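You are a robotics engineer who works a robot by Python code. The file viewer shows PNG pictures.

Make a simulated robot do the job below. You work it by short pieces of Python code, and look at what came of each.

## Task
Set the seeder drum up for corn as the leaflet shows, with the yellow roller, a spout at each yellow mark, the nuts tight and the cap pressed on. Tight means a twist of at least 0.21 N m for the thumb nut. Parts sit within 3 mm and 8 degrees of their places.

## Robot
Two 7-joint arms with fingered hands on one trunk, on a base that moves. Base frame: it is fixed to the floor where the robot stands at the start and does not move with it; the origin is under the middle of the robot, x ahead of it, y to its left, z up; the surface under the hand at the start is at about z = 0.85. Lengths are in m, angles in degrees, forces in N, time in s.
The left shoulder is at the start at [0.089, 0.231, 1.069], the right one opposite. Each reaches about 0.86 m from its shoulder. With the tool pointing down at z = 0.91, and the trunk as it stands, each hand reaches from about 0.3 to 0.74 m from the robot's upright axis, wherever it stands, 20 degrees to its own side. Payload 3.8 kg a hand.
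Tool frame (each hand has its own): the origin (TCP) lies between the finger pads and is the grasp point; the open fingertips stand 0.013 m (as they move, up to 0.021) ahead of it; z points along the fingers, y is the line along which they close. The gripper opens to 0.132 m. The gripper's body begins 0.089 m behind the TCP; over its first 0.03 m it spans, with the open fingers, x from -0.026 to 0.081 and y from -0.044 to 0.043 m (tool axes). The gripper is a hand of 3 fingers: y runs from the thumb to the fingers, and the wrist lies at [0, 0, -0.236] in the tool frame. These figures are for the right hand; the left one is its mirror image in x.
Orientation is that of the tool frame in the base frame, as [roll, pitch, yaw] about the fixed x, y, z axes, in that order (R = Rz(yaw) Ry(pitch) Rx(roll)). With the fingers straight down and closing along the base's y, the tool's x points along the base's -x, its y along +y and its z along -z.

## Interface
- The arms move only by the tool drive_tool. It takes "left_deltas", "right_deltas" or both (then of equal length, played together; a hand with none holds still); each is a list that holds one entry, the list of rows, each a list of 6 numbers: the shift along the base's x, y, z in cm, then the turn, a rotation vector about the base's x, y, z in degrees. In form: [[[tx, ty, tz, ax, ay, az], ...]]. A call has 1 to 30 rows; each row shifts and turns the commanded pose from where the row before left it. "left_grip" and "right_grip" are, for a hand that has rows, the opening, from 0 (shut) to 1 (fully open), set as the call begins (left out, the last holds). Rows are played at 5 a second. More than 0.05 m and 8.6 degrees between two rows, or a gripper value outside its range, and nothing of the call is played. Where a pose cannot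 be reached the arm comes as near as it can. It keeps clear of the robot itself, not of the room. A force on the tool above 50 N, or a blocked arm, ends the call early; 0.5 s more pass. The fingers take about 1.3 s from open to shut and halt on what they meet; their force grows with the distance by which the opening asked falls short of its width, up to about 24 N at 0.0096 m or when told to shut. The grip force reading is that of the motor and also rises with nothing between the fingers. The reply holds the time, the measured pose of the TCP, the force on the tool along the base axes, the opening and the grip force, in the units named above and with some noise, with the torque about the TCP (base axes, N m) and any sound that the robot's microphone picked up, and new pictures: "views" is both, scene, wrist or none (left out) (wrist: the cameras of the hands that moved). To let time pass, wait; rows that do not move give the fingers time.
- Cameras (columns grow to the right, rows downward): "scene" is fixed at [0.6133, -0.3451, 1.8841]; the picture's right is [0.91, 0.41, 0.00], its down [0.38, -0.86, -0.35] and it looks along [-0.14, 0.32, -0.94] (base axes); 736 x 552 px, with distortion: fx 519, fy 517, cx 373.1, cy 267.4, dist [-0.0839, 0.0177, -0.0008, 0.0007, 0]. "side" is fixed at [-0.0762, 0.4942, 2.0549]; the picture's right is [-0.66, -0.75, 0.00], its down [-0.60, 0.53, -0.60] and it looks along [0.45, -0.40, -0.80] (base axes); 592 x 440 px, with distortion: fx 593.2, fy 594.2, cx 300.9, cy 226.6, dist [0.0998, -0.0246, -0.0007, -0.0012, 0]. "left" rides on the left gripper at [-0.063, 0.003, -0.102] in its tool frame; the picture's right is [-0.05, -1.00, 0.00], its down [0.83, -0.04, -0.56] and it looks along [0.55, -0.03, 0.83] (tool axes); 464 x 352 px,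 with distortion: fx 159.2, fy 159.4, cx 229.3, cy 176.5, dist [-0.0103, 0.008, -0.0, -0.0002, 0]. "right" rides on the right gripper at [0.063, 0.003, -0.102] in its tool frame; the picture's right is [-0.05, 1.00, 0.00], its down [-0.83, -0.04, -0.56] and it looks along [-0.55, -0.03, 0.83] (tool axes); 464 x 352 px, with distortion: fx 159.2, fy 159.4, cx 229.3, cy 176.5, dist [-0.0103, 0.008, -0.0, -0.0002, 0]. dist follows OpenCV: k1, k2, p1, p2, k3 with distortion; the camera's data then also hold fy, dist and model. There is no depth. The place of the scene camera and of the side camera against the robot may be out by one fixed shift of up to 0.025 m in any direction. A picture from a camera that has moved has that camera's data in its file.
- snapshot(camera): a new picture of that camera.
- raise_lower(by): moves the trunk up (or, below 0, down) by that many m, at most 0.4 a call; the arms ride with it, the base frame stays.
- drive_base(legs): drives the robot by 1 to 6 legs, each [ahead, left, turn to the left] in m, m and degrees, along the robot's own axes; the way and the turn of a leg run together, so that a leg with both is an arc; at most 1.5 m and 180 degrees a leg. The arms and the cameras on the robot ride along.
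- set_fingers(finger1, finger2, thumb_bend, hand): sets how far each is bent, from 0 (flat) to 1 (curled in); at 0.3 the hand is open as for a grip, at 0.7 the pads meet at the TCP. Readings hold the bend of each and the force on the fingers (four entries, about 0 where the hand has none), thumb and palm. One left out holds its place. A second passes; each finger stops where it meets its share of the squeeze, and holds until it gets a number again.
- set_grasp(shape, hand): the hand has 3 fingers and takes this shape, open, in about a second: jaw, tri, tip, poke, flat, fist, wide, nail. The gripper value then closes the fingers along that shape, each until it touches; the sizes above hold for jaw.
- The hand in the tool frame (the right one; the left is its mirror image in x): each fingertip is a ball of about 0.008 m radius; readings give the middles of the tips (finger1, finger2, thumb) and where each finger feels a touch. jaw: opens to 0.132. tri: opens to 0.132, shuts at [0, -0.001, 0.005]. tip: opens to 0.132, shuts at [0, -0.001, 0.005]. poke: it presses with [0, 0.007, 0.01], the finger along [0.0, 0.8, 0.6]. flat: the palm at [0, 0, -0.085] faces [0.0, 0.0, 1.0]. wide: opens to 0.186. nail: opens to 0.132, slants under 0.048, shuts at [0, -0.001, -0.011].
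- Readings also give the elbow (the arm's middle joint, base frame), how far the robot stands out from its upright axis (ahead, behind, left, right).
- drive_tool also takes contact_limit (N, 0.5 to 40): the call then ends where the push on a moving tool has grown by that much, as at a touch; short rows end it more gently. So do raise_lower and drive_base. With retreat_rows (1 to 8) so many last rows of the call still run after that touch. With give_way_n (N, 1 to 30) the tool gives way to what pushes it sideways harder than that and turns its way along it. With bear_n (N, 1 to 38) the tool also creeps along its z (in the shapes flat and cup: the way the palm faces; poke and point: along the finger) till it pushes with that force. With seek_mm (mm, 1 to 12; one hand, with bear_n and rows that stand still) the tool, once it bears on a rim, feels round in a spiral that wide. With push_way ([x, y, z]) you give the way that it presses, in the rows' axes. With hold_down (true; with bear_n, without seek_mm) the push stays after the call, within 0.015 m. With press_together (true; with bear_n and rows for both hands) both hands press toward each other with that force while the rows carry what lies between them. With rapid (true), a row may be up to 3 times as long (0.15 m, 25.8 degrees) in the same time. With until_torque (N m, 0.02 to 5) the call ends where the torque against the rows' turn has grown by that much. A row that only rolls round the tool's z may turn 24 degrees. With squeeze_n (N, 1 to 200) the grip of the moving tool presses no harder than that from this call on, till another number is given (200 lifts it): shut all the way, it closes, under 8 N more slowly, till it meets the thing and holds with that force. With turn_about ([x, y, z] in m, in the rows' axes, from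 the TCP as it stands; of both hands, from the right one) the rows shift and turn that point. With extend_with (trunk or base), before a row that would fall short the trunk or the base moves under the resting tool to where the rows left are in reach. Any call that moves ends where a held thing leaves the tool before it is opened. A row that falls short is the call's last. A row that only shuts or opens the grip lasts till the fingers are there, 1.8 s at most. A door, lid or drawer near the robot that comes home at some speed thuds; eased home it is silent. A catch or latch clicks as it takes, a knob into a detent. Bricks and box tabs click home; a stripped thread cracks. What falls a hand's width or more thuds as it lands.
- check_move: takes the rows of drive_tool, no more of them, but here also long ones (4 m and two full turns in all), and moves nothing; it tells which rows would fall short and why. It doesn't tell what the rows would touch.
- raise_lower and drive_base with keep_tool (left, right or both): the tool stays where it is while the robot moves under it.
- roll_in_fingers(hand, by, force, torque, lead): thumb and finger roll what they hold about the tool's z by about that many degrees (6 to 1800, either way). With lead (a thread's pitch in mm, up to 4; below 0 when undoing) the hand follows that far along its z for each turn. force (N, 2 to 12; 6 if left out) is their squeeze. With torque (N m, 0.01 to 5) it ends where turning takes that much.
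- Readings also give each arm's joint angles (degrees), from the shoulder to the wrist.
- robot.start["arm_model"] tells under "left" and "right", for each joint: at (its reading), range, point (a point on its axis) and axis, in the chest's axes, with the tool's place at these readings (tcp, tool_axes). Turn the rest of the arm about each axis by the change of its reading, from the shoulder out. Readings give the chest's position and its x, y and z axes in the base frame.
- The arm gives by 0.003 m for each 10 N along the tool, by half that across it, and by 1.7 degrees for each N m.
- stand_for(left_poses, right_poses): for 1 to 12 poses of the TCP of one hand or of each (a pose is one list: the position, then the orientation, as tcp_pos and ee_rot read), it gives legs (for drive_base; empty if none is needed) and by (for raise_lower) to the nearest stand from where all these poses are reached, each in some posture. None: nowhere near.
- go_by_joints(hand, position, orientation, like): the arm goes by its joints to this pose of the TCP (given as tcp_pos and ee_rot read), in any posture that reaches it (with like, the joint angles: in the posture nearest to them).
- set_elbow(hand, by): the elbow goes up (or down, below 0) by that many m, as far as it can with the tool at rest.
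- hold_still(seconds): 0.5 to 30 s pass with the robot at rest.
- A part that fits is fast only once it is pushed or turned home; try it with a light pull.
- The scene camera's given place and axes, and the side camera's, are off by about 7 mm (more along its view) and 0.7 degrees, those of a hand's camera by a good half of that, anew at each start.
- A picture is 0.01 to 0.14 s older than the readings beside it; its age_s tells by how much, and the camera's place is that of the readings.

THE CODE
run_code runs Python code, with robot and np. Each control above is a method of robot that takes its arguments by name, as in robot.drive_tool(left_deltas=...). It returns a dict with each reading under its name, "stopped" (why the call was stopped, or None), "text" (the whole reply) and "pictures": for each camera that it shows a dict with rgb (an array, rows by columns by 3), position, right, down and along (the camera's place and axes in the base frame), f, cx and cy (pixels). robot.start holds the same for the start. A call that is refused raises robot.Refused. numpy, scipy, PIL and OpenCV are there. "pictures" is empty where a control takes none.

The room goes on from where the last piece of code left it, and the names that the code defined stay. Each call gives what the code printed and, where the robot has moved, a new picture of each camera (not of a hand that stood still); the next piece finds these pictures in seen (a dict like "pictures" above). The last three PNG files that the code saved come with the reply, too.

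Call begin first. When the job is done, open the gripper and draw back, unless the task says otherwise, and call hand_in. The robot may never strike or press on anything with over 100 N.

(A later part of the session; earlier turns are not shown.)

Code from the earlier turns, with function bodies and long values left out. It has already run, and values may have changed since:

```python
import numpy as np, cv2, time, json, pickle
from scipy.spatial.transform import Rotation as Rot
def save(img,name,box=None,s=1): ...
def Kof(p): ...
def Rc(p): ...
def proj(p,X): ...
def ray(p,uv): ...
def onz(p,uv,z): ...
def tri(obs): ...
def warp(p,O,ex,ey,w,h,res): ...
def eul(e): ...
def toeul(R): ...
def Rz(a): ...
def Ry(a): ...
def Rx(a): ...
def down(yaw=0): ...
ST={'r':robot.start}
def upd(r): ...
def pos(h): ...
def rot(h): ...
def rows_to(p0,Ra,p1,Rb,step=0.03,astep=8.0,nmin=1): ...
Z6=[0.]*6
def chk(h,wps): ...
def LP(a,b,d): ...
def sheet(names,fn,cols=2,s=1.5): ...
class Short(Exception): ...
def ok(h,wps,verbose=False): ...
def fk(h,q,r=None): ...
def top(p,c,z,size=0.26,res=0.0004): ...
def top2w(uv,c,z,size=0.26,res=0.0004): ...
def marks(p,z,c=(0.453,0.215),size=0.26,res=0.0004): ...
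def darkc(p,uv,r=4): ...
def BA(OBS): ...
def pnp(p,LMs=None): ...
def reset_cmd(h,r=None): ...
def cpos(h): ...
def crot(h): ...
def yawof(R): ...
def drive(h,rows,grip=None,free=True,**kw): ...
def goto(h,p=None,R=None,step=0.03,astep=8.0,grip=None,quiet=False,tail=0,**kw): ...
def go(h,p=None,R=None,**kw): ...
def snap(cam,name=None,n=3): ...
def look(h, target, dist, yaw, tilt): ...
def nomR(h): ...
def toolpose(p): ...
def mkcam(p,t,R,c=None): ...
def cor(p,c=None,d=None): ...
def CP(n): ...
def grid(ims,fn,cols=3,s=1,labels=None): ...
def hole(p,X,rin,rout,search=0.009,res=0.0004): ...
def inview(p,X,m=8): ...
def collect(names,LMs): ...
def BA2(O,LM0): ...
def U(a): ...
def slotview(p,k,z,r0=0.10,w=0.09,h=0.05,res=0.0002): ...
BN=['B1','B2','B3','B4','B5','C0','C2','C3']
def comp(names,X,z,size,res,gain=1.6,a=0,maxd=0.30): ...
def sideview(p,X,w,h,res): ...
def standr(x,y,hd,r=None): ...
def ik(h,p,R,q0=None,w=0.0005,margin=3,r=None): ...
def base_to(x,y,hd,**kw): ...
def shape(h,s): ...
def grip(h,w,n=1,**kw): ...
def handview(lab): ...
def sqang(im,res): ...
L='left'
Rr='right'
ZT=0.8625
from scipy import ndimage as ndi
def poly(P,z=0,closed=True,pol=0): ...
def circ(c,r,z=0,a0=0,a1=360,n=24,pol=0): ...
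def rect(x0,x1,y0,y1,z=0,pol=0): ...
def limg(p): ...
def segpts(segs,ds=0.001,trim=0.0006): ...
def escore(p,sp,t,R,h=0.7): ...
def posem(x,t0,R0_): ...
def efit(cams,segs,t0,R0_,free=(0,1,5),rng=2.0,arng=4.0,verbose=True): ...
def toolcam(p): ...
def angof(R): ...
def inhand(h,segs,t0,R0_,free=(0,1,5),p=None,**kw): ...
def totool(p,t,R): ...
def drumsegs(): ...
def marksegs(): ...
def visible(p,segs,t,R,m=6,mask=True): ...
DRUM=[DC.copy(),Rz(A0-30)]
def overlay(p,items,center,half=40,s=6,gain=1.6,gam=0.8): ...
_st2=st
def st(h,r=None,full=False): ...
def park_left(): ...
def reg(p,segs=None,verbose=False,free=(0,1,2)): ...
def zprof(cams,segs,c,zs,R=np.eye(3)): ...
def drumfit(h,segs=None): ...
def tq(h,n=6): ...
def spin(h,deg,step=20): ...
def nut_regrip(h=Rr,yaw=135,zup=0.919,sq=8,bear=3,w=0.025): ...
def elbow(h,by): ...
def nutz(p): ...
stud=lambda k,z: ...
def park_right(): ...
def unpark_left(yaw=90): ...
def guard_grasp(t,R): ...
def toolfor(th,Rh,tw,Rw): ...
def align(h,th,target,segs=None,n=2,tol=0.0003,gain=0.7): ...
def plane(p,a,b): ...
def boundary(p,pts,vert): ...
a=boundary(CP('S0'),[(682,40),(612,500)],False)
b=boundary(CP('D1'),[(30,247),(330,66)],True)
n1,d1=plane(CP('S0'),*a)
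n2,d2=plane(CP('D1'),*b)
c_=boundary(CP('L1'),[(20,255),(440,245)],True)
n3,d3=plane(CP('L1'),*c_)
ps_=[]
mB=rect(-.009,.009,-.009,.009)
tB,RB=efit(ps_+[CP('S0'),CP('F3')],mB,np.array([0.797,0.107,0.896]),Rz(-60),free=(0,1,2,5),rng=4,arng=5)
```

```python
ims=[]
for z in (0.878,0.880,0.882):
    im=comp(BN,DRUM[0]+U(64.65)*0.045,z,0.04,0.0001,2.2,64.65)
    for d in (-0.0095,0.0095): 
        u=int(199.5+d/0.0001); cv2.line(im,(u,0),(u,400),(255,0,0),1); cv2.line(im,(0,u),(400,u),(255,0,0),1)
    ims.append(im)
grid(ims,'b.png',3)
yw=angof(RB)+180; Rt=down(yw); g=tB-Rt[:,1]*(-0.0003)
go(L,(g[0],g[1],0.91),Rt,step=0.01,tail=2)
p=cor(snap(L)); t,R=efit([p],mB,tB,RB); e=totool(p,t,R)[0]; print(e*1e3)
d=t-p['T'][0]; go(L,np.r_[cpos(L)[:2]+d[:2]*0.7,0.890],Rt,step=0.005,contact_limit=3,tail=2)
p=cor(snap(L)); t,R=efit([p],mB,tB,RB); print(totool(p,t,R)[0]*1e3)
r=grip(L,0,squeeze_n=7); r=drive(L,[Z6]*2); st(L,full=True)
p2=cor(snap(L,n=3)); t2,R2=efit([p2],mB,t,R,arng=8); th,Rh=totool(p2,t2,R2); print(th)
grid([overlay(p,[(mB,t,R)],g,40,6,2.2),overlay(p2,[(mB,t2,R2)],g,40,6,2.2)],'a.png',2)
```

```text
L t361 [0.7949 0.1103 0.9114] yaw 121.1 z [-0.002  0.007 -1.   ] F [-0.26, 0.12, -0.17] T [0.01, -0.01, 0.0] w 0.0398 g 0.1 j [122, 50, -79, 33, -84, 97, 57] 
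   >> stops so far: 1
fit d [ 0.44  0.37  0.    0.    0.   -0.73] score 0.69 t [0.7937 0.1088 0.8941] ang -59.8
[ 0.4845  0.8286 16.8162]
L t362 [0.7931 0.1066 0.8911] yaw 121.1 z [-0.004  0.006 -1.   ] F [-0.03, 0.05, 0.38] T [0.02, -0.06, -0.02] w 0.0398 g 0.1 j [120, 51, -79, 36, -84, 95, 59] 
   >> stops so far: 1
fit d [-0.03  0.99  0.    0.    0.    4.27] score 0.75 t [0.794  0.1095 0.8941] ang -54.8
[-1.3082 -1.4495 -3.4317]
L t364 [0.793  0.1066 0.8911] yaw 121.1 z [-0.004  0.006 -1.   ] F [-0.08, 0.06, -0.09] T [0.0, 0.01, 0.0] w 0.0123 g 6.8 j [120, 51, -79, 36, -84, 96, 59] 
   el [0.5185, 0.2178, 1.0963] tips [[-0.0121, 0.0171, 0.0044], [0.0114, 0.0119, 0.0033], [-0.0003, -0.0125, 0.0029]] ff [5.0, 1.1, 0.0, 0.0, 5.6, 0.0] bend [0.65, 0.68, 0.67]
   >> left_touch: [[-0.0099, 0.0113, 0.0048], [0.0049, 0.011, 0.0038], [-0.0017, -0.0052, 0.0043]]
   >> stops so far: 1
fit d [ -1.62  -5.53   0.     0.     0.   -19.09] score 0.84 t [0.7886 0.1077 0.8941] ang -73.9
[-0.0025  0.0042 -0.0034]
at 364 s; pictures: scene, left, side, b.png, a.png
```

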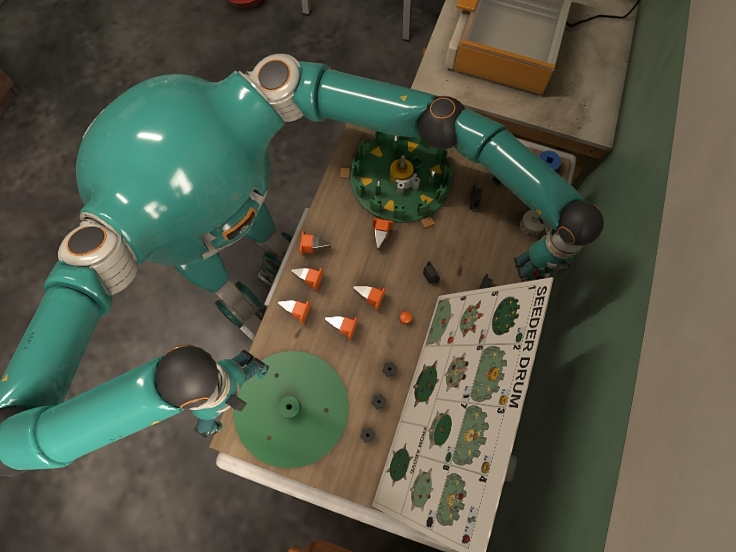

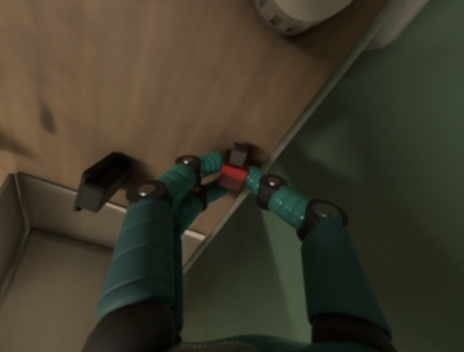

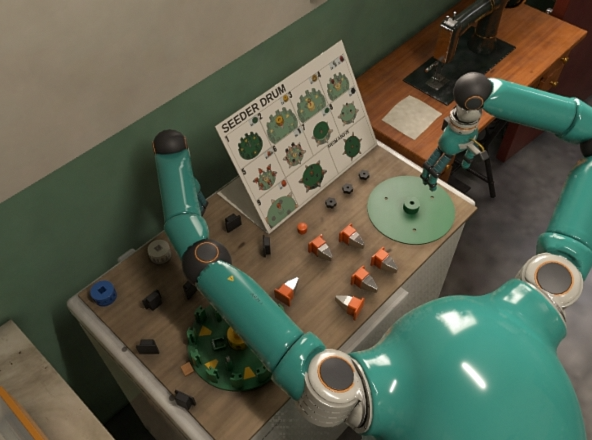

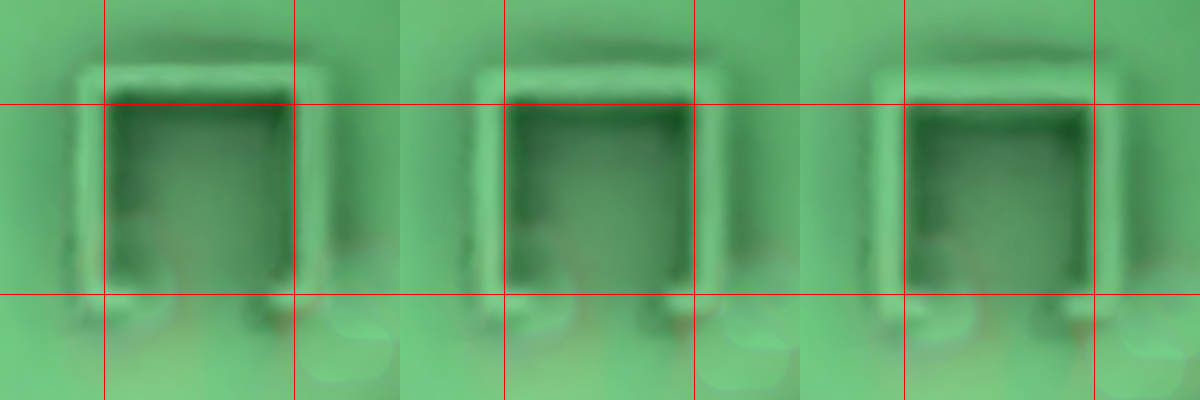

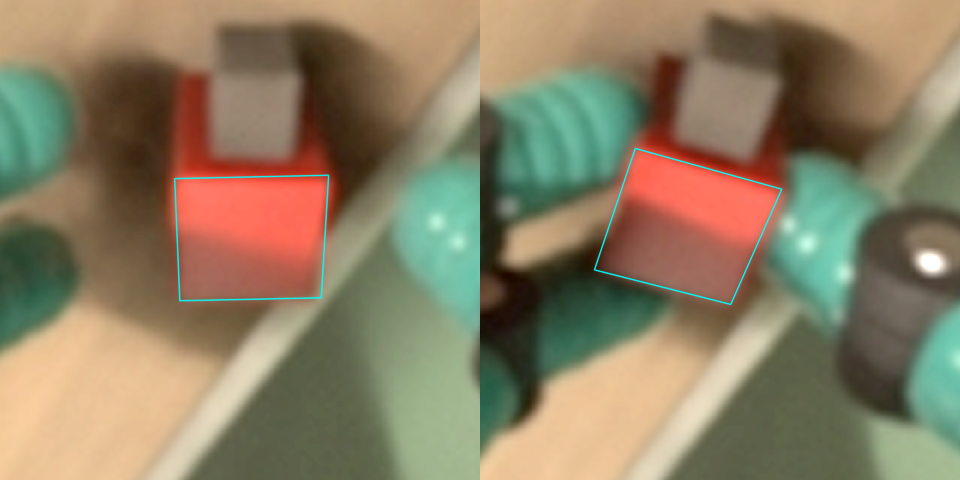

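```python
def mbrush(zb=-0.008,wb=0.005,xb=-0.019,H=0.032):
    s=rect(-.009,.009,-.009,.009)
    for y in(-.009,.009):
        s+=poly([(-.009,y,0),(-.009,y,-H)],0,False)+poly([(-.009,y,-H),(-.009,np.sign(y)*0.006,-H)],0,False)
    s+=rect(xb,-.009,-wb,wb,zb)
    return s
best=None
for zb in (-0.004,-0.006,-0.008,-0.010):
  for xb in (-0.018,-0.019,-0.020):
    sc_=sum(escore(a,segpts(rect(xb,-.009,-.005,.005,zb)),tB,Rz(-59.5)) for a in ps_+[CP('S0'),CP('F3'),CP('F4')])
    if best is None or sc_>best[0]: best=(sc_,zb,xb)
print(best); mB3=mbrush(best[1],0.005,best[2])
t,R=efit([p],mB3,t,Rz(-59.5),free=(0,1,5))
t2,R2=efit([p2],mB3,t2,R2,free=(0,1,3,4,5)); th,Rh=totool(p2,t2,R2)
r=go(L,cpos(L)+[0,0,0.012],step=0.004,tail=4); st(L,full=True)
th2,Rh2,c=inhand(L,mB3,th,Rh,free=(0,1,3,4,5)); print(th2,Rh2[:,2])
grid([overlay(p,[(mB3,t,R)],g,35,6.5,2.2),overlay(p2,[(mB3,t2,R2)],g,35,6.5,2.2),overlay(c,[(mB3,th2,Rh2)],np.zeros(3),35,6.5,2.2)],'a.png',3)
```

```text
(np.float64(4.290930683104536), -0.004, -0.02)
fit d [ 0.1  -0.81  0.    0.    0.    0.59] score 0.80 t [0.7934 0.109  0.8941] ang -58.9
fit d [-0.06  0.01  0.    5.36 -1.89  1.13] score 0.86 t [0.7886 0.1077 0.8941] ang -72.9
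L t366 [0.7925 0.1084 0.9028] yaw 121.1 z [-0.004  0.006 -1.   ] F [-0.05, -0.02, 0.0] T [0.0, 0.01, -0.01] w 0.0121 g 7.5 j [121, 51, -79, 35, -84, 97, 58] 
   >> stops so far: 1
L t366 [0.7925 0.1084 0.9028] yaw 121.1 z [-0.004  0.006 -1.   ] F [-0.05, -0.02, 0.0] T [0.0, 0.01, -0.01] w 0.0121 g 7.5 j [121, 51, -79, 35, -84, 97, 58] 
   el [0.5177, 0.2166, 1.1047] tips [[-0.0121, 0.0164, 0.0051], [0.0114, 0.0119, 0.0033], [-0.0003, -0.0125, 0.0029]] ff [5.1, 0.5, 0.0, 0.0, 5.2, 0.0] bend [0.65, 0.68, 0.67]
   >> left_touch: [[-0.0089, 0.0105, 0.0053], [0.0052, 0.0094, 0.0041], [-0.003, -0.0054, 0.0036]]
   >> stops so far: 1
fit d [-0.13 -0.54  0.    0.57 -2.43 -8.87] score 0.83 t [-0.0028  0.0046 -0.0034] ang 23.0
[-0.0028  0.0046 -0.0034] [-0.1041  0.0787 -0.9914]
at 366 s; pictures: scene, left, side, a.png
```

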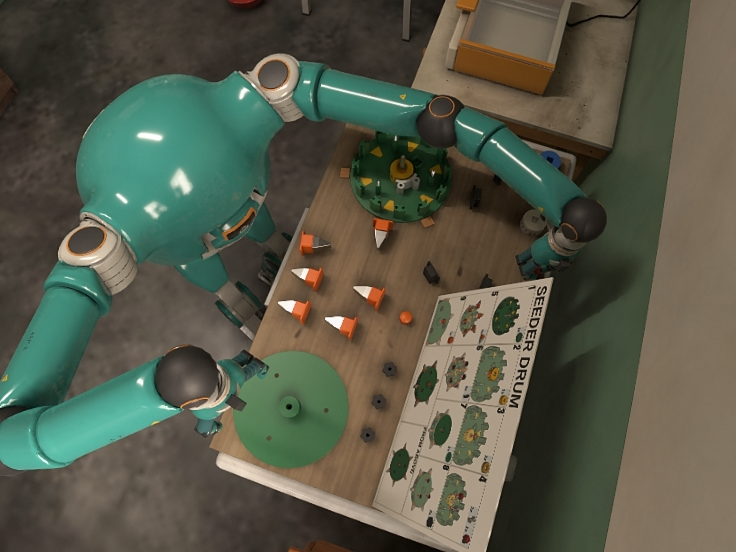

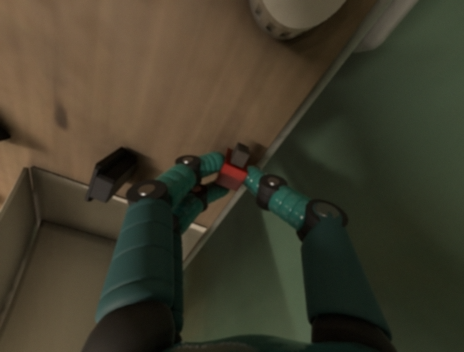

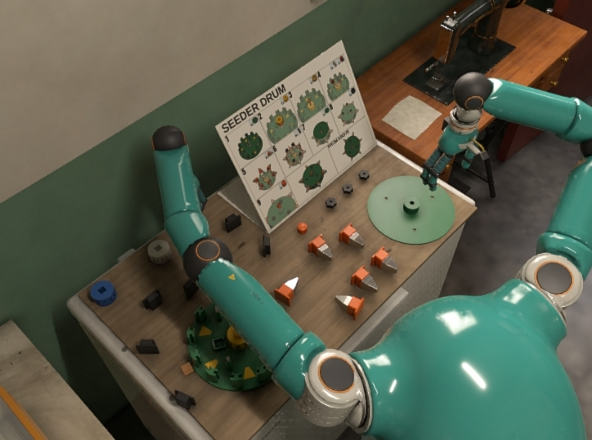

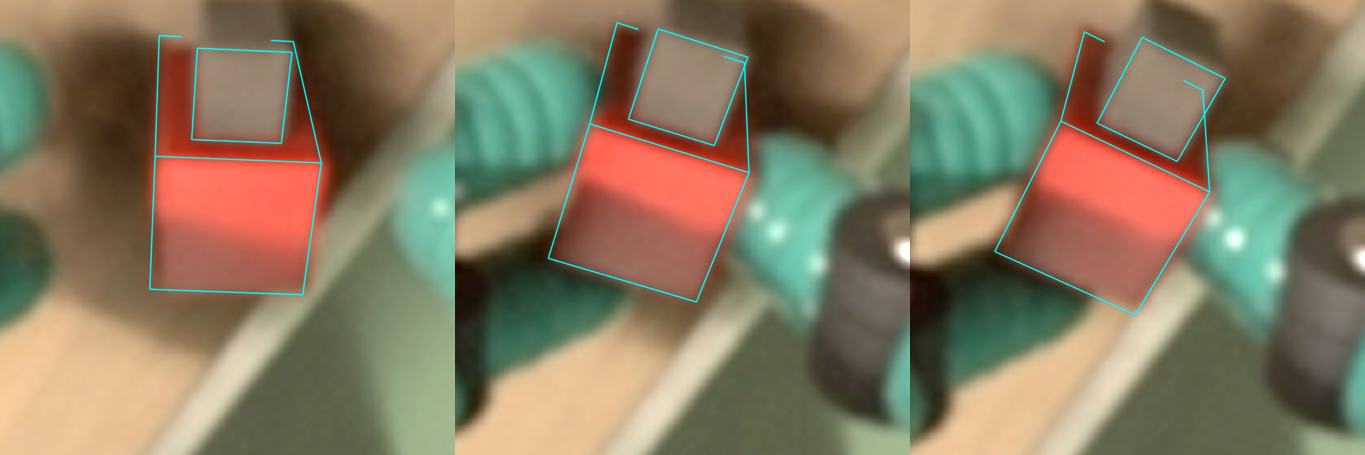

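```python
go(L,(0.712,0.125,0.899),step=0.015,tail=1)
th2,Rh2,c=inhand(L,mB3,th2,Rh2,free=(0,1,3,4,5)); print(th2,Rh2[:,2])
# tilt the hand so that the brush stands upright
zw=crot(L)@Rh2[:,2]; ax=np.cross(zw,[0,0,1.]); Rfix=Rot.from_rotvec(ax*0.8).as_matrix(); print(np.degrees(ax))
go(L,None,Rfix@crot(L),astep=3)
r=go(L,cpos(L)-[0,0,0.012],step=0.0015,contact_limit=2.0); 
th3,Rh3,c2=inhand(L,mB3,th2,Rh2,free=(0,1,3,4,5)); print(th3,rot(L)@Rh3[:,2])
grid([overlay(c,[(mB3,th2,Rh2)],np.zeros(3),35,6.5,2.2),overlay(c2,[(mB3,th3,Rh3)],np.zeros(3),35,6.5,2.2)],'a.png',2)
```

```text
L t368 [0.7106 0.1278 0.9012] yaw 121.1 z [-0.002  0.007 -1.   ] F [-0.2, 0.7, -0.1] T [0.0, 0.02, -0.02] w 0.0116 g 7.0 j [116, 70, -77, 76, -81, 94, 79] 
   >> stops so far: 1
fit d [-0.03  0.04  0.   -1.34  0.29 -0.87] score 0.83 t [-0.0028  0.0046 -0.0034] ang 23.8
[-0.0028  0.0046 -0.0034] [-0.0904  0.0593 -0.9941]
[ 2.5703  5.5222 -0.    ]
L t369 [0.7122 0.1261 0.8997] yaw 121.1 z [-0.077  0.037 -0.996] F [0.6, 0.1, 0.0] T [0.0, 0.01, 0.01] w 0.011 g 3.2 j [117, 67, -78, 69, -80, 98, 76] 
   >> stops so far: 1
L t371 [0.7119 0.125  0.8911] yaw 121.1 z [-0.077  0.041 -0.996] F [1.1, 0.6, -0.3] T [0.03, -0.02, 0.03] w 0.0112 g 3.7 j [116, 66, -78, 69, -80, 97, 76] STOP: stopped in row 9 (left hand): the force on the tool changed by as much as was asked; the commanded pose now li
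   >> stops so far: 1
fit d [-0.62  2.06  0.   -2.27  0.75  3.73] score 0.84 t [-0.0026  0.0024 -0.0035] ang 20.0
[-0.0026  0.0024 -0.0035] [ 0.0211 -0.0006  0.9998]
at 371 s; pictures: scene, left, side, a.png
```

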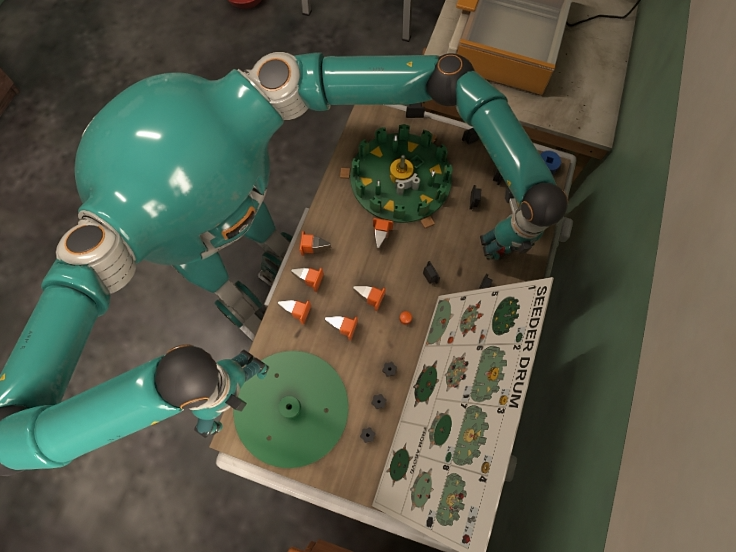

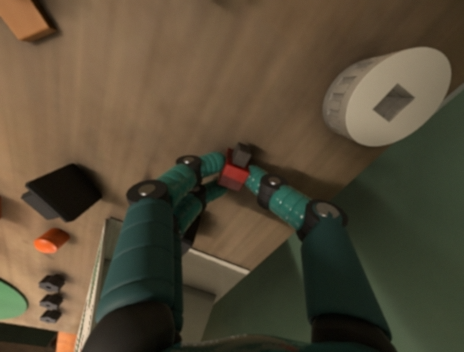

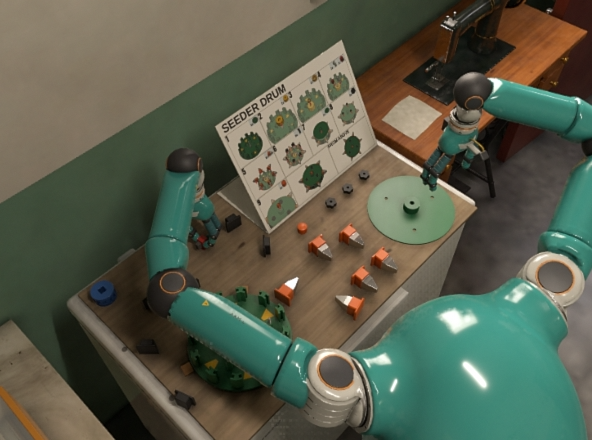

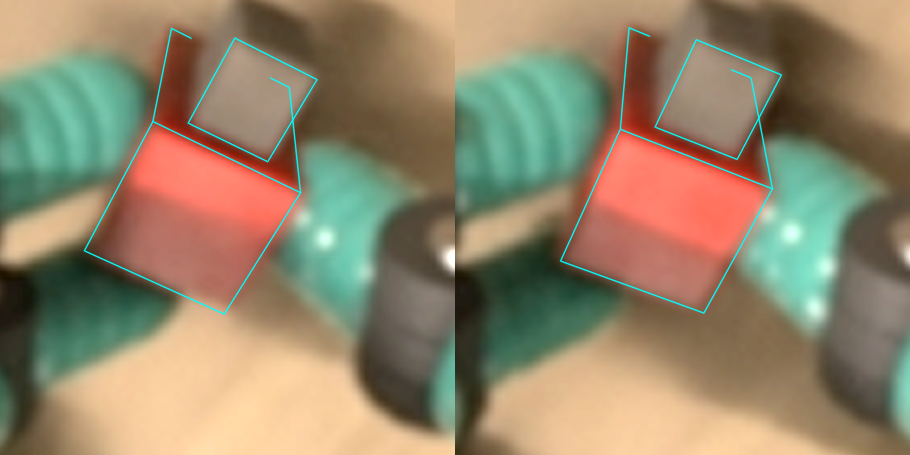

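```python
grip(L,0.036,n=2); st(L)
go(L,cpos(L)+[0,0,0.025],down(105),step=0.008,tail=2)
p=cor(snap(L,n=5)); ps=cor(snap('scene',n=4)); pd=cor(snap('side',n=4))
tB,RB=efit([p],mB3,np.array([0.712,0.127,0.8941]),Rz(-80),free=(0,1,5),rng=4,arng=8)
save(overlay(p,[(mB3,tB,RB)],tB,35,8,2.2),'a.png')
```

```text
L t373 [0.7119 0.125  0.8912] yaw 121.1 z [-0.077  0.041 -0.996] F [0.12, 0.06, -0.04] T [-0.01, 0.02, -0.04] w 0.0359 g 0.0 j [116, 66, -78, 69, -80, 97, 76] 
   >> stops so far: 1
L t374 [0.7125 0.1259 0.9161] yaw 104.7 z [-0.002 -0.    -1.   ] F [-0.01, 0.02, 0.22] T [0.01, -0.03, 0.0] w 0.0357 g 0.1 j [117, 70, -76, 74, -81, 96, 62] 
   >> stops so far: 1
fit d [ 0.34 -2.75  0.    0.    0.    4.78] score 0.77 t [0.7093 0.1262 0.8941] ang -75.2
at 374 s; pictures: scene, left, side, a.png
```

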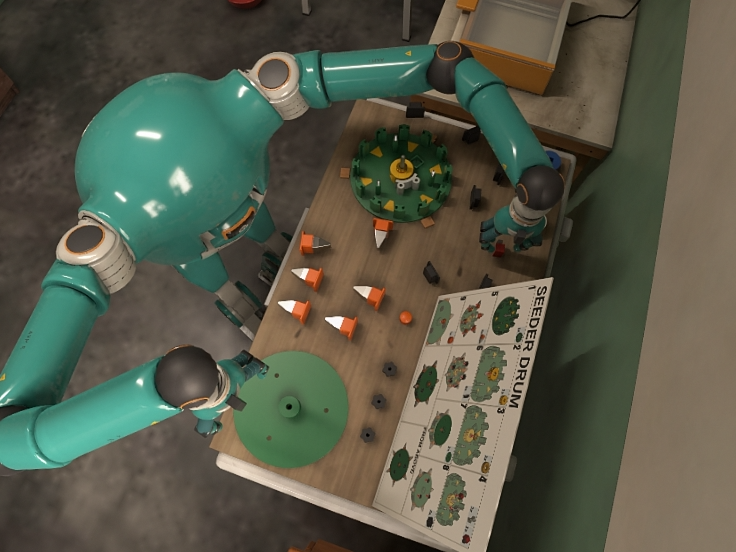

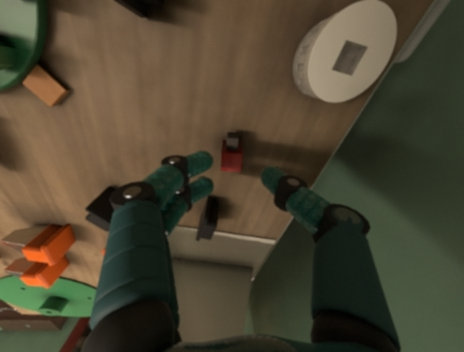

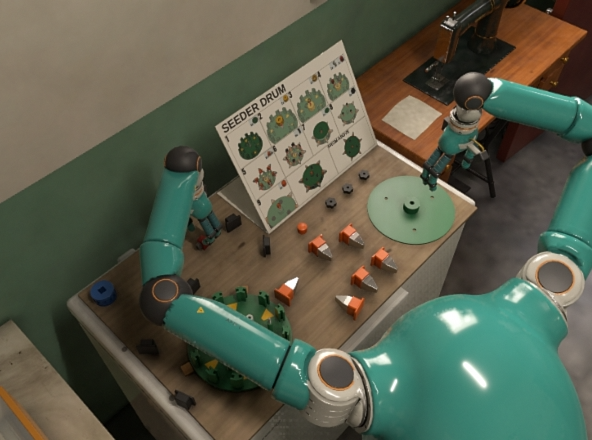

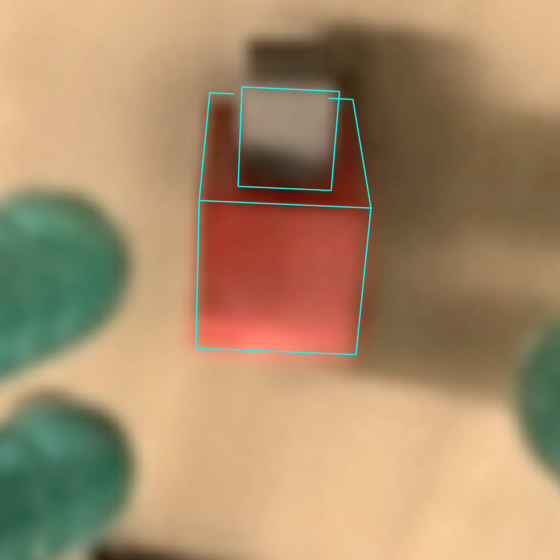

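```python
def servo(h,segs,t,R,want,wantang=None,n=3,tol=0.0004,gain=0.8,free=(0,1,5)):
    # move the hand so that the part's origin lies at tool xy = want
    for i in range(n+1):
        p=cor(snap(h,n=3)); t2,R2=efit([p],segs,t,R,free=free,verbose=False,rng=1.5,arng=2); th,Rh=totool(p,t2,R2)
        e=p['T'][1]@np.r_[th[:2]-want,0]; print('in tool mm',(th*1e3).round(2),'ang %.1f'%angof(R2))
        if np.linalg.norm(e)<tol or i==n: break
        drive(h,[[e[0]*100*gain,e[1]*100*gain,0,0,0,0],Z6,Z6],free=False)
    return p,t2,R2
Rt=down(angof(RB)+180); want=np.array([0.0025,-0.0003]); g=tB-Rt@np.r_[want,0]
go(L,(g[0],g[1],0.8905),Rt,step=0.006,contact_limit=3,tail=2)
p,t,R=servo(L,mB3,tB,RB,want)
grip(L,0.023); st(L,full=True)
r=grip(L,0,squeeze_n=3); r=drive(L,[Z6]*2); st(L,full=True)
r=grip(L,0,squeeze_n=6); r=drive(L,[Z6]*2); st(L,full=True)
p2=cor(snap(L,n=3)); t2,R2=efit([p2],mB3,t,R,free=(0,1,3,4,5),arng=5); th,Rh=totool(p2,t2,R2); print(th)
grid([overlay(p,[(mB3,t,R)],g,40,6,2.2),overlay(p2,[(mB3,t2,R2)],g,40,6,2.2)],'a.png',2)
```

```text
L t376 [0.7085 0.1287 0.8899] yaw 104.7 z [-0.002 -0.    -1.   ] F [-0.04, -0.01, -0.33] T [0.01, 0.03, 0.04] w 0.0357 g 0.0 j [114, 71, -76, 77, -82, 93, 63] 
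   >> stops so far: 1
in tool mm [ 2.42  0.35 -3.6 ] ang -77.7
in tool mm [ 2.36  0.42 -3.53] ang -77.7
in tool mm [ 2.35  0.6  -3.45] ang -77.9
in tool mm [ 2.61 -1.32 -4.2 ] ang -75.4
L t379 [0.7067 0.1279 0.8891] yaw 104.7 z [-0.002 -0.    -1.   ] F [-0.05, 0.12, 0.0] T [0.03, -0.01, 0.0] w 0.0224 g 0.0 j [114, 71, -76, 78, -81, 93, 63] 
   el [0.4931, 0.3343, 1.1075] tips [[-0.0119, 0.0189, 0.0051], [0.0119, 0.02, 0.0052], [-0.0001, -0.02, 0.0046]] ff [0.0, 0.0, 0.0, 0.0, 0.0, 0.0] bend [0.63, 0.63, 0.63]
   >> stops so far: 1
L t380 [0.7067 0.128  0.8891] yaw 104.7 z [-0.002 -0.    -1.   ] F [0.0, 0.07, 0.09] T [-0.01, 0.0, 0.01] w 0.0134 g 3.5 j [114, 71, -76, 78, -81, 93, 63] 
   el [0.4931, 0.3343, 1.1075] tips [[-0.0123, 0.0137, 0.0044], [0.0119, 0.0165, 0.0047], [-0.0006, -0.0148, 0.004]] ff [1.5, 1.4, 0.1, 0.0, 2.9, 0.0] bend [0.66, 0.65, 0.66]
   >> left_touch: [[-0.008, 0.0083, 0.0053], [0.0108, 0.0088, 0.0045], [0.0, -0.0075, 0.0041]]
   >> stops so far: 1
L t381 [0.7067 0.1279 0.8892] yaw 104.7 z [-0.002 -0.    -1.   ] F [-0.26, 0.2, 0.06] T [0.03, 0.04, 0.01] w 0.0126 g 3.9 j [114, 71, -76, 78, -81, 93, 63] 
   el [0.4931, 0.3343, 1.1075] tips [[-0.0121, 0.0135, 0.0055], [0.0119, 0.0165, 0.0047], [-0.0001, -0.0157, 0.0043]] ff [2.3, 1.9, 0.0, 0.0, 3.9, 0.1] bend [0.67, 0.65, 0.66]
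   >> left_touch: [[-0.0105, 0.0078, 0.005], [0.0107, 0.0091, 0.005], [-0.0004, -0.0074, 0.0037]]
   >> stops so far: 1
fit d [ 0.84 -2.46  0.    1.96  3.89  2.22] score 0.68 t [0.7063 0.1247 0.8941] ang -73.1
[ 0.0035  0.0011 -0.0042]
at 381 s; pictures: scene, left, side, a.png
```

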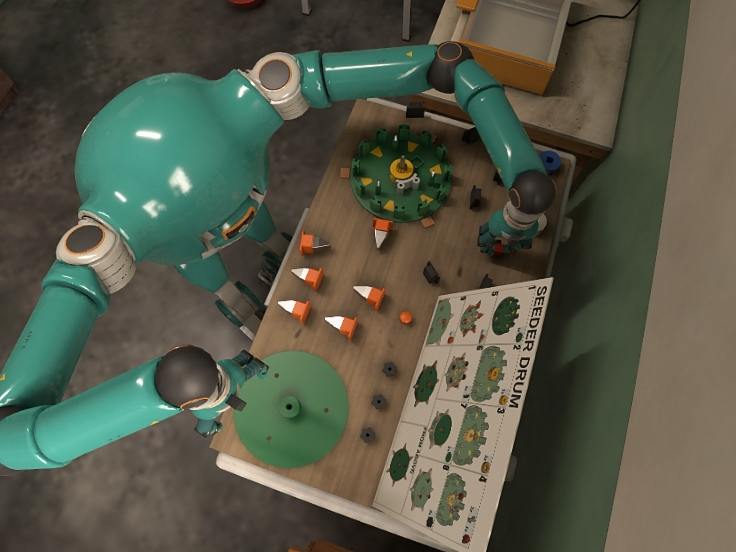

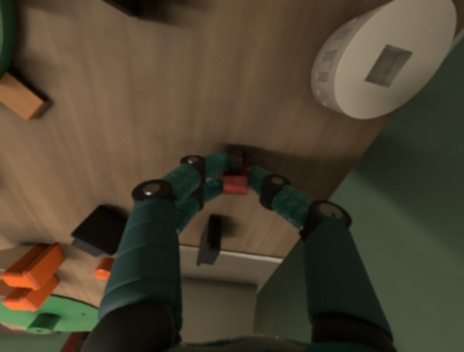

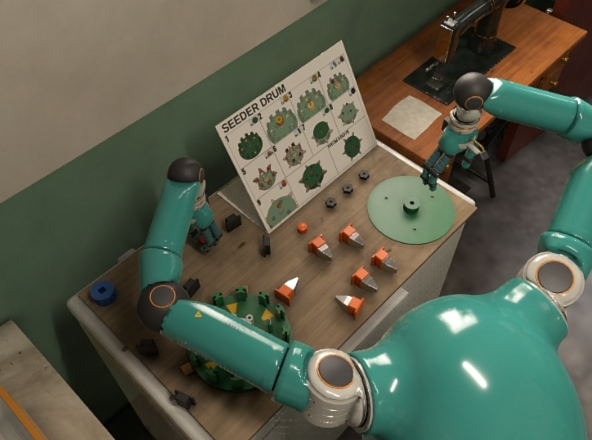

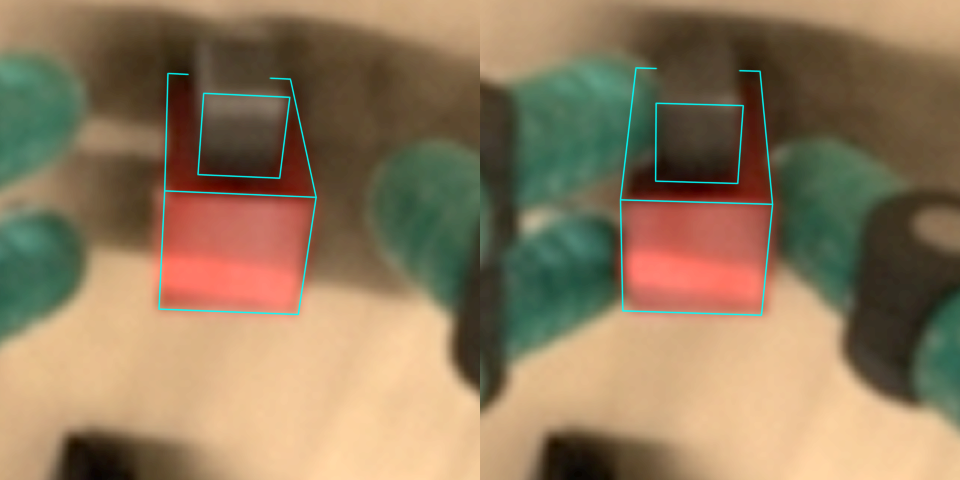

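```python
def st(h,r=None,full=False):
    r=r or ST['r']; r2=dict(r); r2['text']='\n'.join(l for l in r['text'].split('\n') if (full or '_touch' not in l) and 'stops so far' not in l and not (r['stopped'] and l.startswith(str(r['stopped'])[:20])))
    if r['stopped']: r2['stopped']=str(r['stopped'])[:110]
    _st2(h,r2,full)
go(L,cpos(L)+[0,0,0.015],step=0.005,tail=2); st(L,full=True)
th1,Rh1,c1=inhand(L,mB3,th,Rh,free=(0,1,3,4,5))
go(L,(0.66,0.13,0.96),step=0.02)
base_to(0.035,0.0,-5)
go(L,(0.60,0.20,0.97),down(0),astep=6,step=0.02)
go(L,(0.55,0.25,0.97),down(-115.35),astep=6,step=0.02,tail=2); st(L,full=True)
th2,Rh2,c2=inhand(L,mB3,th1,Rh1,free=(0,1,3,4,5)); print(th2,Rh2[:,2])
grid([overlay(c1,[(mB3,th1,Rh1)],np.zeros(3),35,6.5,2.2),overlay(c2,[(mB3,th2,Rh2)],np.zeros(3),35,6.5,2.2)],'a.png',2)
```

```text
L t383 [0.7064 0.1276 0.905 ] yaw 104.7 z [-0.002 -0.    -1.   ] F [-0.14, -0.2, -0.06] T [-0.01, -0.03, 0.03] w 0.0126 g 4.6 j [116, 71, -75, 77, -81, 94, 63] 
L t383 [0.7064 0.1276 0.905 ] yaw 104.7 z [-0.002 -0.    -1.   ] F [-0.14, -0.2, -0.06] T [-0.01, -0.03, 0.03] w 0.0126 g 4.6 j [116, 71, -75, 77, -81, 94, 63] 
   el [0.4887, 0.3298, 1.1116] tips [[-0.0118, 0.0139, 0.0054], [0.0119, 0.0165, 0.0047], [-0.0001, -0.0157, 0.0043]] ff [2.1, 1.9, 0.0, 0.0, 4.0, 0.0] bend [0.67, 0.65, 0.66]
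   >> left_touch: [[-0.0114, 0.0082, 0.0048], [0.011, 0.0088, 0.0046], [-0.0005, -0.0087, 0.0041]]
fit d [ 0.13  0.38  0.   -1.7  -1.09  0.25] score 0.67 t [ 0.0036  0.0007 -0.0042] ang -2.5
L t384 [0.6608 0.131  0.9608] yaw 104.8 z [ 0.    -0.002 -1.   ] F [0.5, 0.5, -0.9] T [0.02, -0.01, 0.04] w 0.0126 g 4.0 j [120, 77, -72, 88, -77, 100, 70] 
[0.0354, -0.0032, -5.2] [0.0812, -0.0086, 1.0518] None
L t386 [0.6166 0.2383 0.959 ] yaw 115.5 z [-0.002 -0.001 -1.   ] F [-0.26, 0.05, -0.1] T [-0.01, -0.01, 0.01] w 0.0126 g 4.7 j [120, 77, -72, 88, -77, 100, 70] 
R t386 [ 0.4443 -0.2906  1.0302] yaw 2.2 z [ 0.002  0.    -1.   ] F [-0.11, -0.15, -0.06] T [0.01, -0.02, 0.0] w 0.0885 g 0.1 j [129, 86, -67, 112, 117, -106, -37] 
L t390 [0.6007 0.2014 0.9714] yaw -0.3 z [ 0.002  0.005 -1.   ] F [0.5, 0.2, -0.9] T [-0.01, -0.01, -0.03] w 0.0126 g 4.2 j [118, 73, -64, 91, -78, 105, -38] 
L t395 [0.5506 0.2514 0.97  ] yaw -115.1 z [-0.003  0.005 -1.   ] F [0.36, -0.09, -0.23] T [0.02, -0.04, 0.03] w 0.0126 g 4.1 j [109, 84, -55, 103, -76, 106, -152] 
L t395 [0.5506 0.2514 0.97  ] yaw -115.1 z [-0.003  0.005 -1.   ] F [0.36, -0.09, -0.23] T [0.02, -0.04, 0.03] w 0.0126 g 4.1 j [109, 84, -55, 103, -76, 106, -152] 
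   el [0.3588, 0.4599, 1.1192] tips [[-0.0118, 0.0139, 0.0054], [0.0119, 0.0165, 0.0047], [-0.0001, -0.0157, 0.0043]] ff [2.2, 1.9, 0.0, 0.0, 3.8, 0.0] bend [0.67, 0.65, 0.66]
   >> left_touch: [[-0.0092, 0.0075, 0.0047], [0.0114, 0.0089, 0.0053], [0.0004, -0.0079, 0.0042]]
fit d [-0.13 -0.04  0.    1.2  -4.27 -0.49] score 0.76 t [ 0.0035  0.0008 -0.0042] ang -1.9
[ 0.0035  0.0008 -0.0042] [-0.0253  0.0295 -0.9992]
at 395 s; pictures: scene, right, left, side, a.png
```

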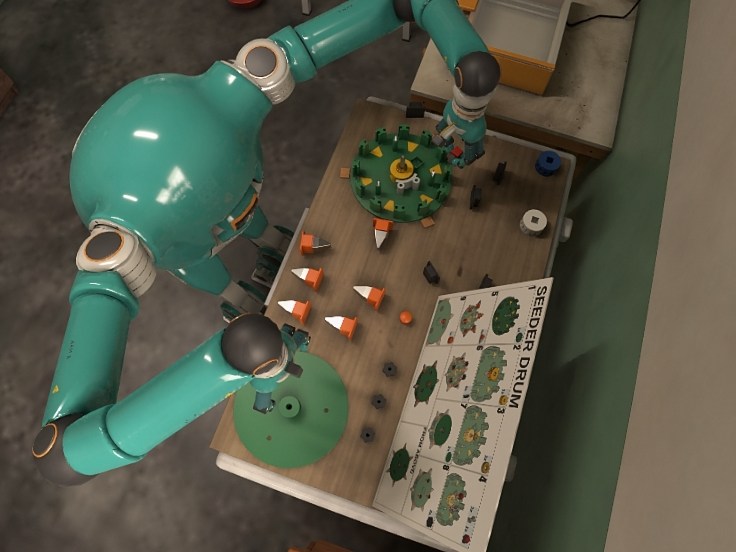

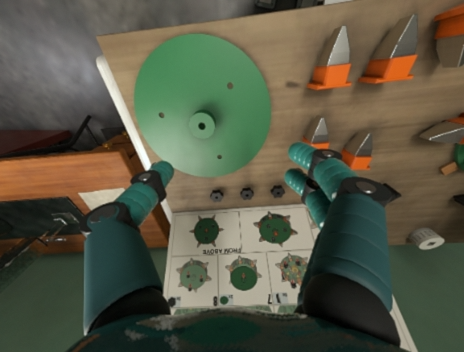

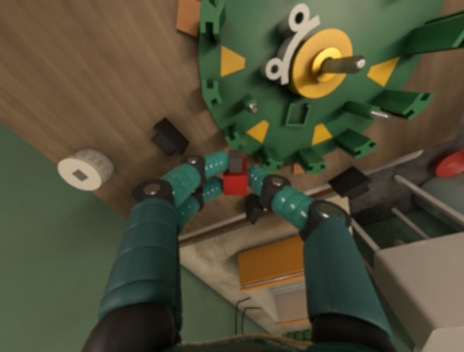

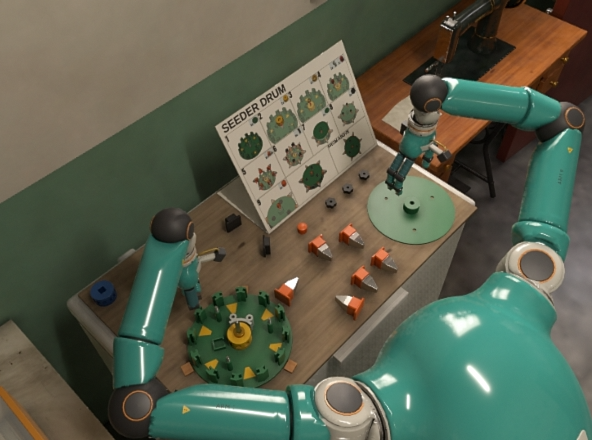

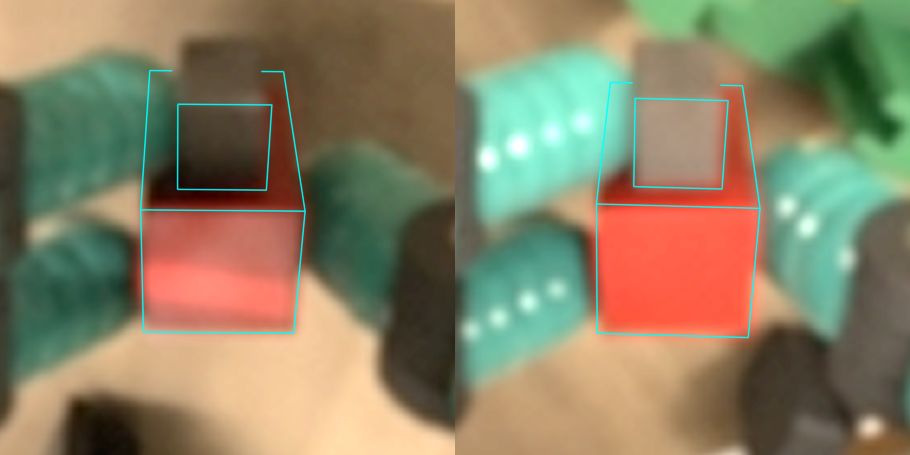

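```python
elbow(L,0.035)
thb=np.array([0.0037,0.0003,0.0278]); Rh=Rz(angof(Rh2))@np.diag([1,-1,-1.])
SOCK=DRUM[0]+U(64.65)*0.045; Rw=Rz(64.65)
pt,Rt=toolfor(thb,Rh,np.r_[SOCK[:2],0.942],Rw); print(pt,yawof(Rt))
go(L,pt,Rt,step=0.015)
go(L,np.r_[pt[:2],0.913],Rt,step=0.006,contact_limit=3,tail=2)
p=align(L,thb,SOCK,n=3,gain=0.8); T=p['T']
th3,Rh3,c=inhand(L,mB3,th2,Rh2,free=(0,1,5),p=p)
mS=rect(-.0095,.0095,-.0095,.0095,0.010)+rect(-.0125,.0125,-.0125,.0125,0.010)
save(overlay(p,[(mB3,T[0]+T[1]@th2,T[1]@Rh2),(mS,SOCK,Rw)],T[0]-[0,0,0.02],45,10,2),'a.png')
```

```text
L t396 [0.5505 0.2512 0.97  ] yaw -115.1 z [-0.002  0.003 -1.   ] F [0.3, -0.6, -0.6] T [0.02, 0.0, 0.0] w 0.0126 g 4.8 j [124, 88, -75, 104, -72, 99, -154] 
   elbow [0.3471, 0.4621, 1.1512]
[0.4705 0.2512 0.9698] -117.2447657450619
L t397 [0.471  0.2511 0.9717] yaw -117.1 z [-0.002  0.001 -1.   ] F [0.5, -0.2, -0.4] T [0.0, 0.0, 0.01] w 0.0126 g 4.6 j [126, 97, -74, 121, -66, 98, -148] 
L t400 [0.4719 0.2515 0.9132] yaw -117.1 z [-0.004  0.    -1.   ] F [-0.05, 0.65, 1.91] T [-0.01, 0.03, 0.01] w 0.0127 g 5.8 j [119, 98, -76, 125, -72, 90, -147] 
align err mm [-1.67  0.63] z 0.8862 reg [ 0.1 -0.7  0.5] cmd-true [-1.3  0.7 -1. ]
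align err mm [-0.45  0.16] z 0.8856 reg [ 0.8  0.3 -0.3] cmd-true [-1.4  0.7 -0.3]
align err mm [0.47 0.45] z 0.8858 reg [ 0.2 -1.   0.1] cmd-true [-0.9  1.1 -0.6]
align err mm [-0.4   0.14] z 0.8860 reg [ 0.7 -0.9 -0.4] cmd-true [-1.4  1.2 -0.8]
fit d [1.61 0.22 0.   0.   0.   1.26] score 0.87 t [ 0.0051  0.0005 -0.0043] ang -3.2
at 403 s; pictures: scene, left, side, a.png
```

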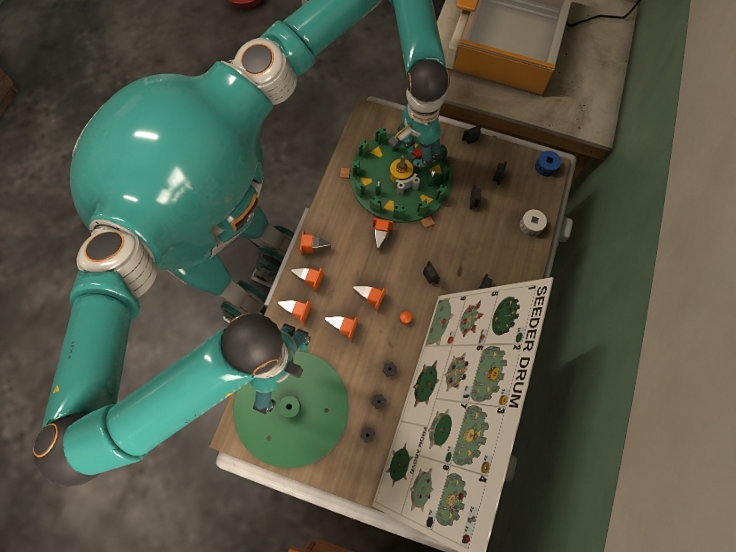

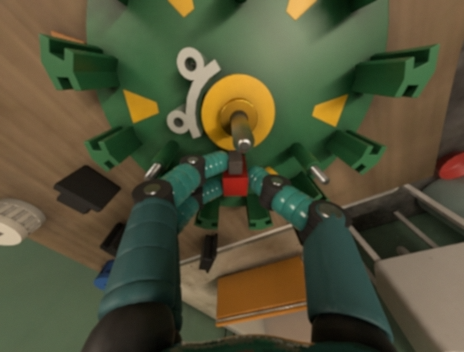

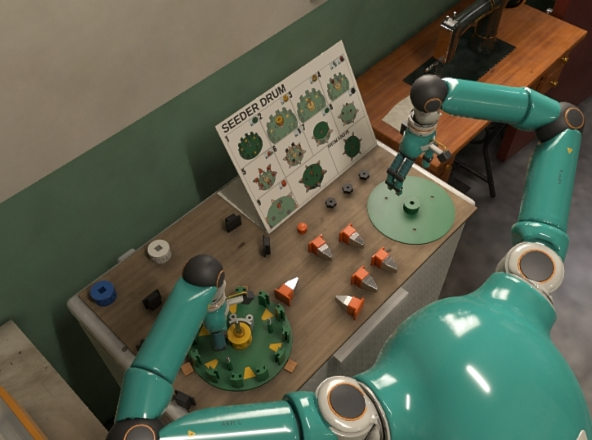

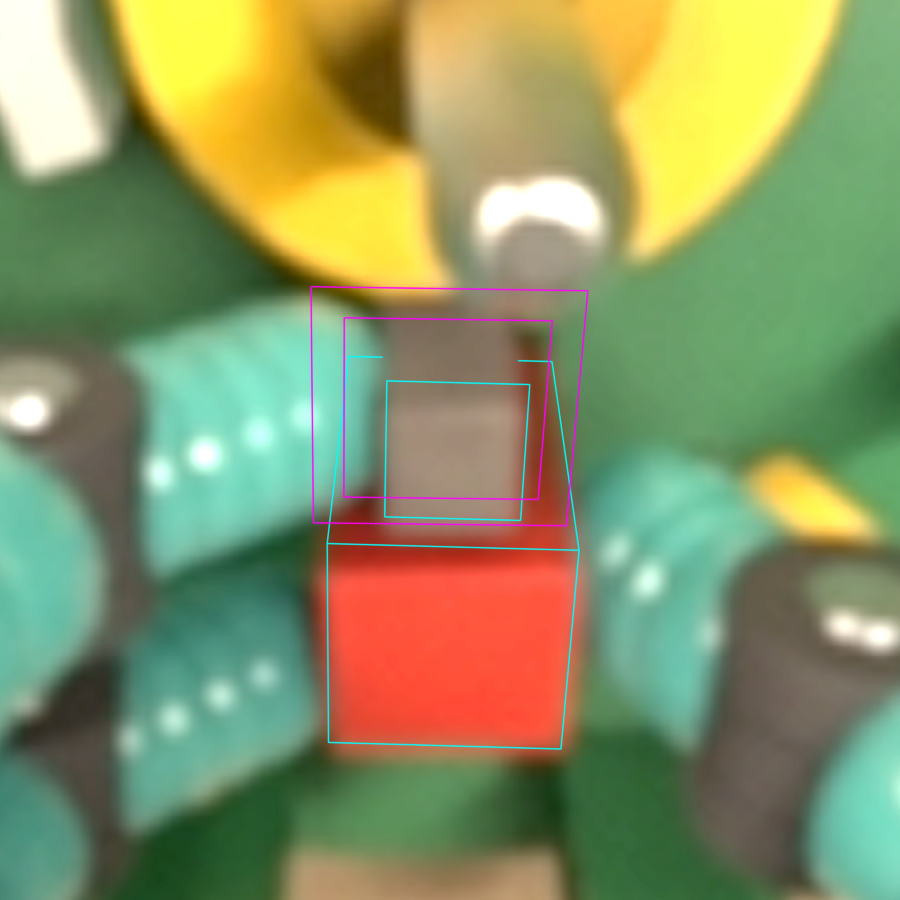

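```python
r=drive(L,[Z6]*3,free=False); st(L,full=True)
go(L,cpos(L)+[0,0,0.062],step=0.008,tail=2)
go(L,(0.53,0.20,0.975),step=0.015,tail=2)
go(Rr,(0.46,-0.10,1.02),down(60))
Rv=down(78)@Ry(-45)
go(Rr,(0.50,0.06,0.975),Rv,tail=2)
pr=cor(snap(Rr,n=5)); pl=cor(snap(L,n=5)); ps=cor(snap('scene',n=5))
T=pl['T']; t0=T[0]+T[1]@th3; Rw0=T[1]@Rh3
grid([overlay(pr,[(mB3,t0,Rw0)],t0-[0,0,0.015],30,8,2),overlay(pl,[(mB3,t0,Rw0)],t0,30,8,2),overlay(ps,[(mB3,t0,Rw0)],t0,20,12,2)],'a.png',3)
```

```text
L t404 [0.4702 0.2519 0.9143] yaw -117.1 z [-0.004  0.    -1.   ] F [0.09, -0.34, 0.16] T [0.0, 0.03, 0.01] w 0.0127 g 4.7 j [119, 98, -76, 126, -72, 90, -147] 
   el [0.2982, 0.497, 1.1443] tips [[-0.0119, 0.0139, 0.0056], [0.0119, 0.0165, 0.0047], [-0.0001, -0.0157, 0.0043]] ff [2.5, 1.9, 0.1, 0.0, 4.1, 0.0] bend [0.67, 0.65, 0.66]
   >> left_touch: [[-0.009, 0.0083, 0.0059], [0.0114, 0.0096, 0.005], [0.0008, -0.0082, 0.0045]]
L t406 [0.4697 0.2524 0.9742] yaw -117.7 z [-0.002 -0.001 -1.   ] F [-0.02, 0.09, -0.09] T [0.03, 0.0, 0.0] w 0.0126 g 3.6 j [125, 97, -72, 121, -66, 98, -148] 
L t408 [0.5306 0.1993 0.9743] yaw -117.7 z [-0.004  0.    -1.   ] F [0.35, 0.43, -0.38] T [0.01, 0.0, -0.01] w 0.0126 g 3.9 j [126, 83, -74, 108, -70, 98, -147] 
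R t410 [ 0.4599 -0.1004  1.0186] yaw 59.9 z [-0.003 -0.005 -1.   ] F [-0.5, 0.1, 0.0] T [0.0, 0.0, 0.03] w 0.0885 g 0.1 j [133, 54, -66, 104, 114, -103, -71] 
R t412 [0.5007 0.0599 0.9755] yaw 77.7 z [ 0.151  0.691 -0.707] F [0.11, 0.26, -0.1] T [-0.01, -0.02, 0.0] w 0.0885 g 0.1 j [113, 51, -59, 112, 94, -58, -84]
at 412 s; pictures: scene, right, left, side, a.png
```

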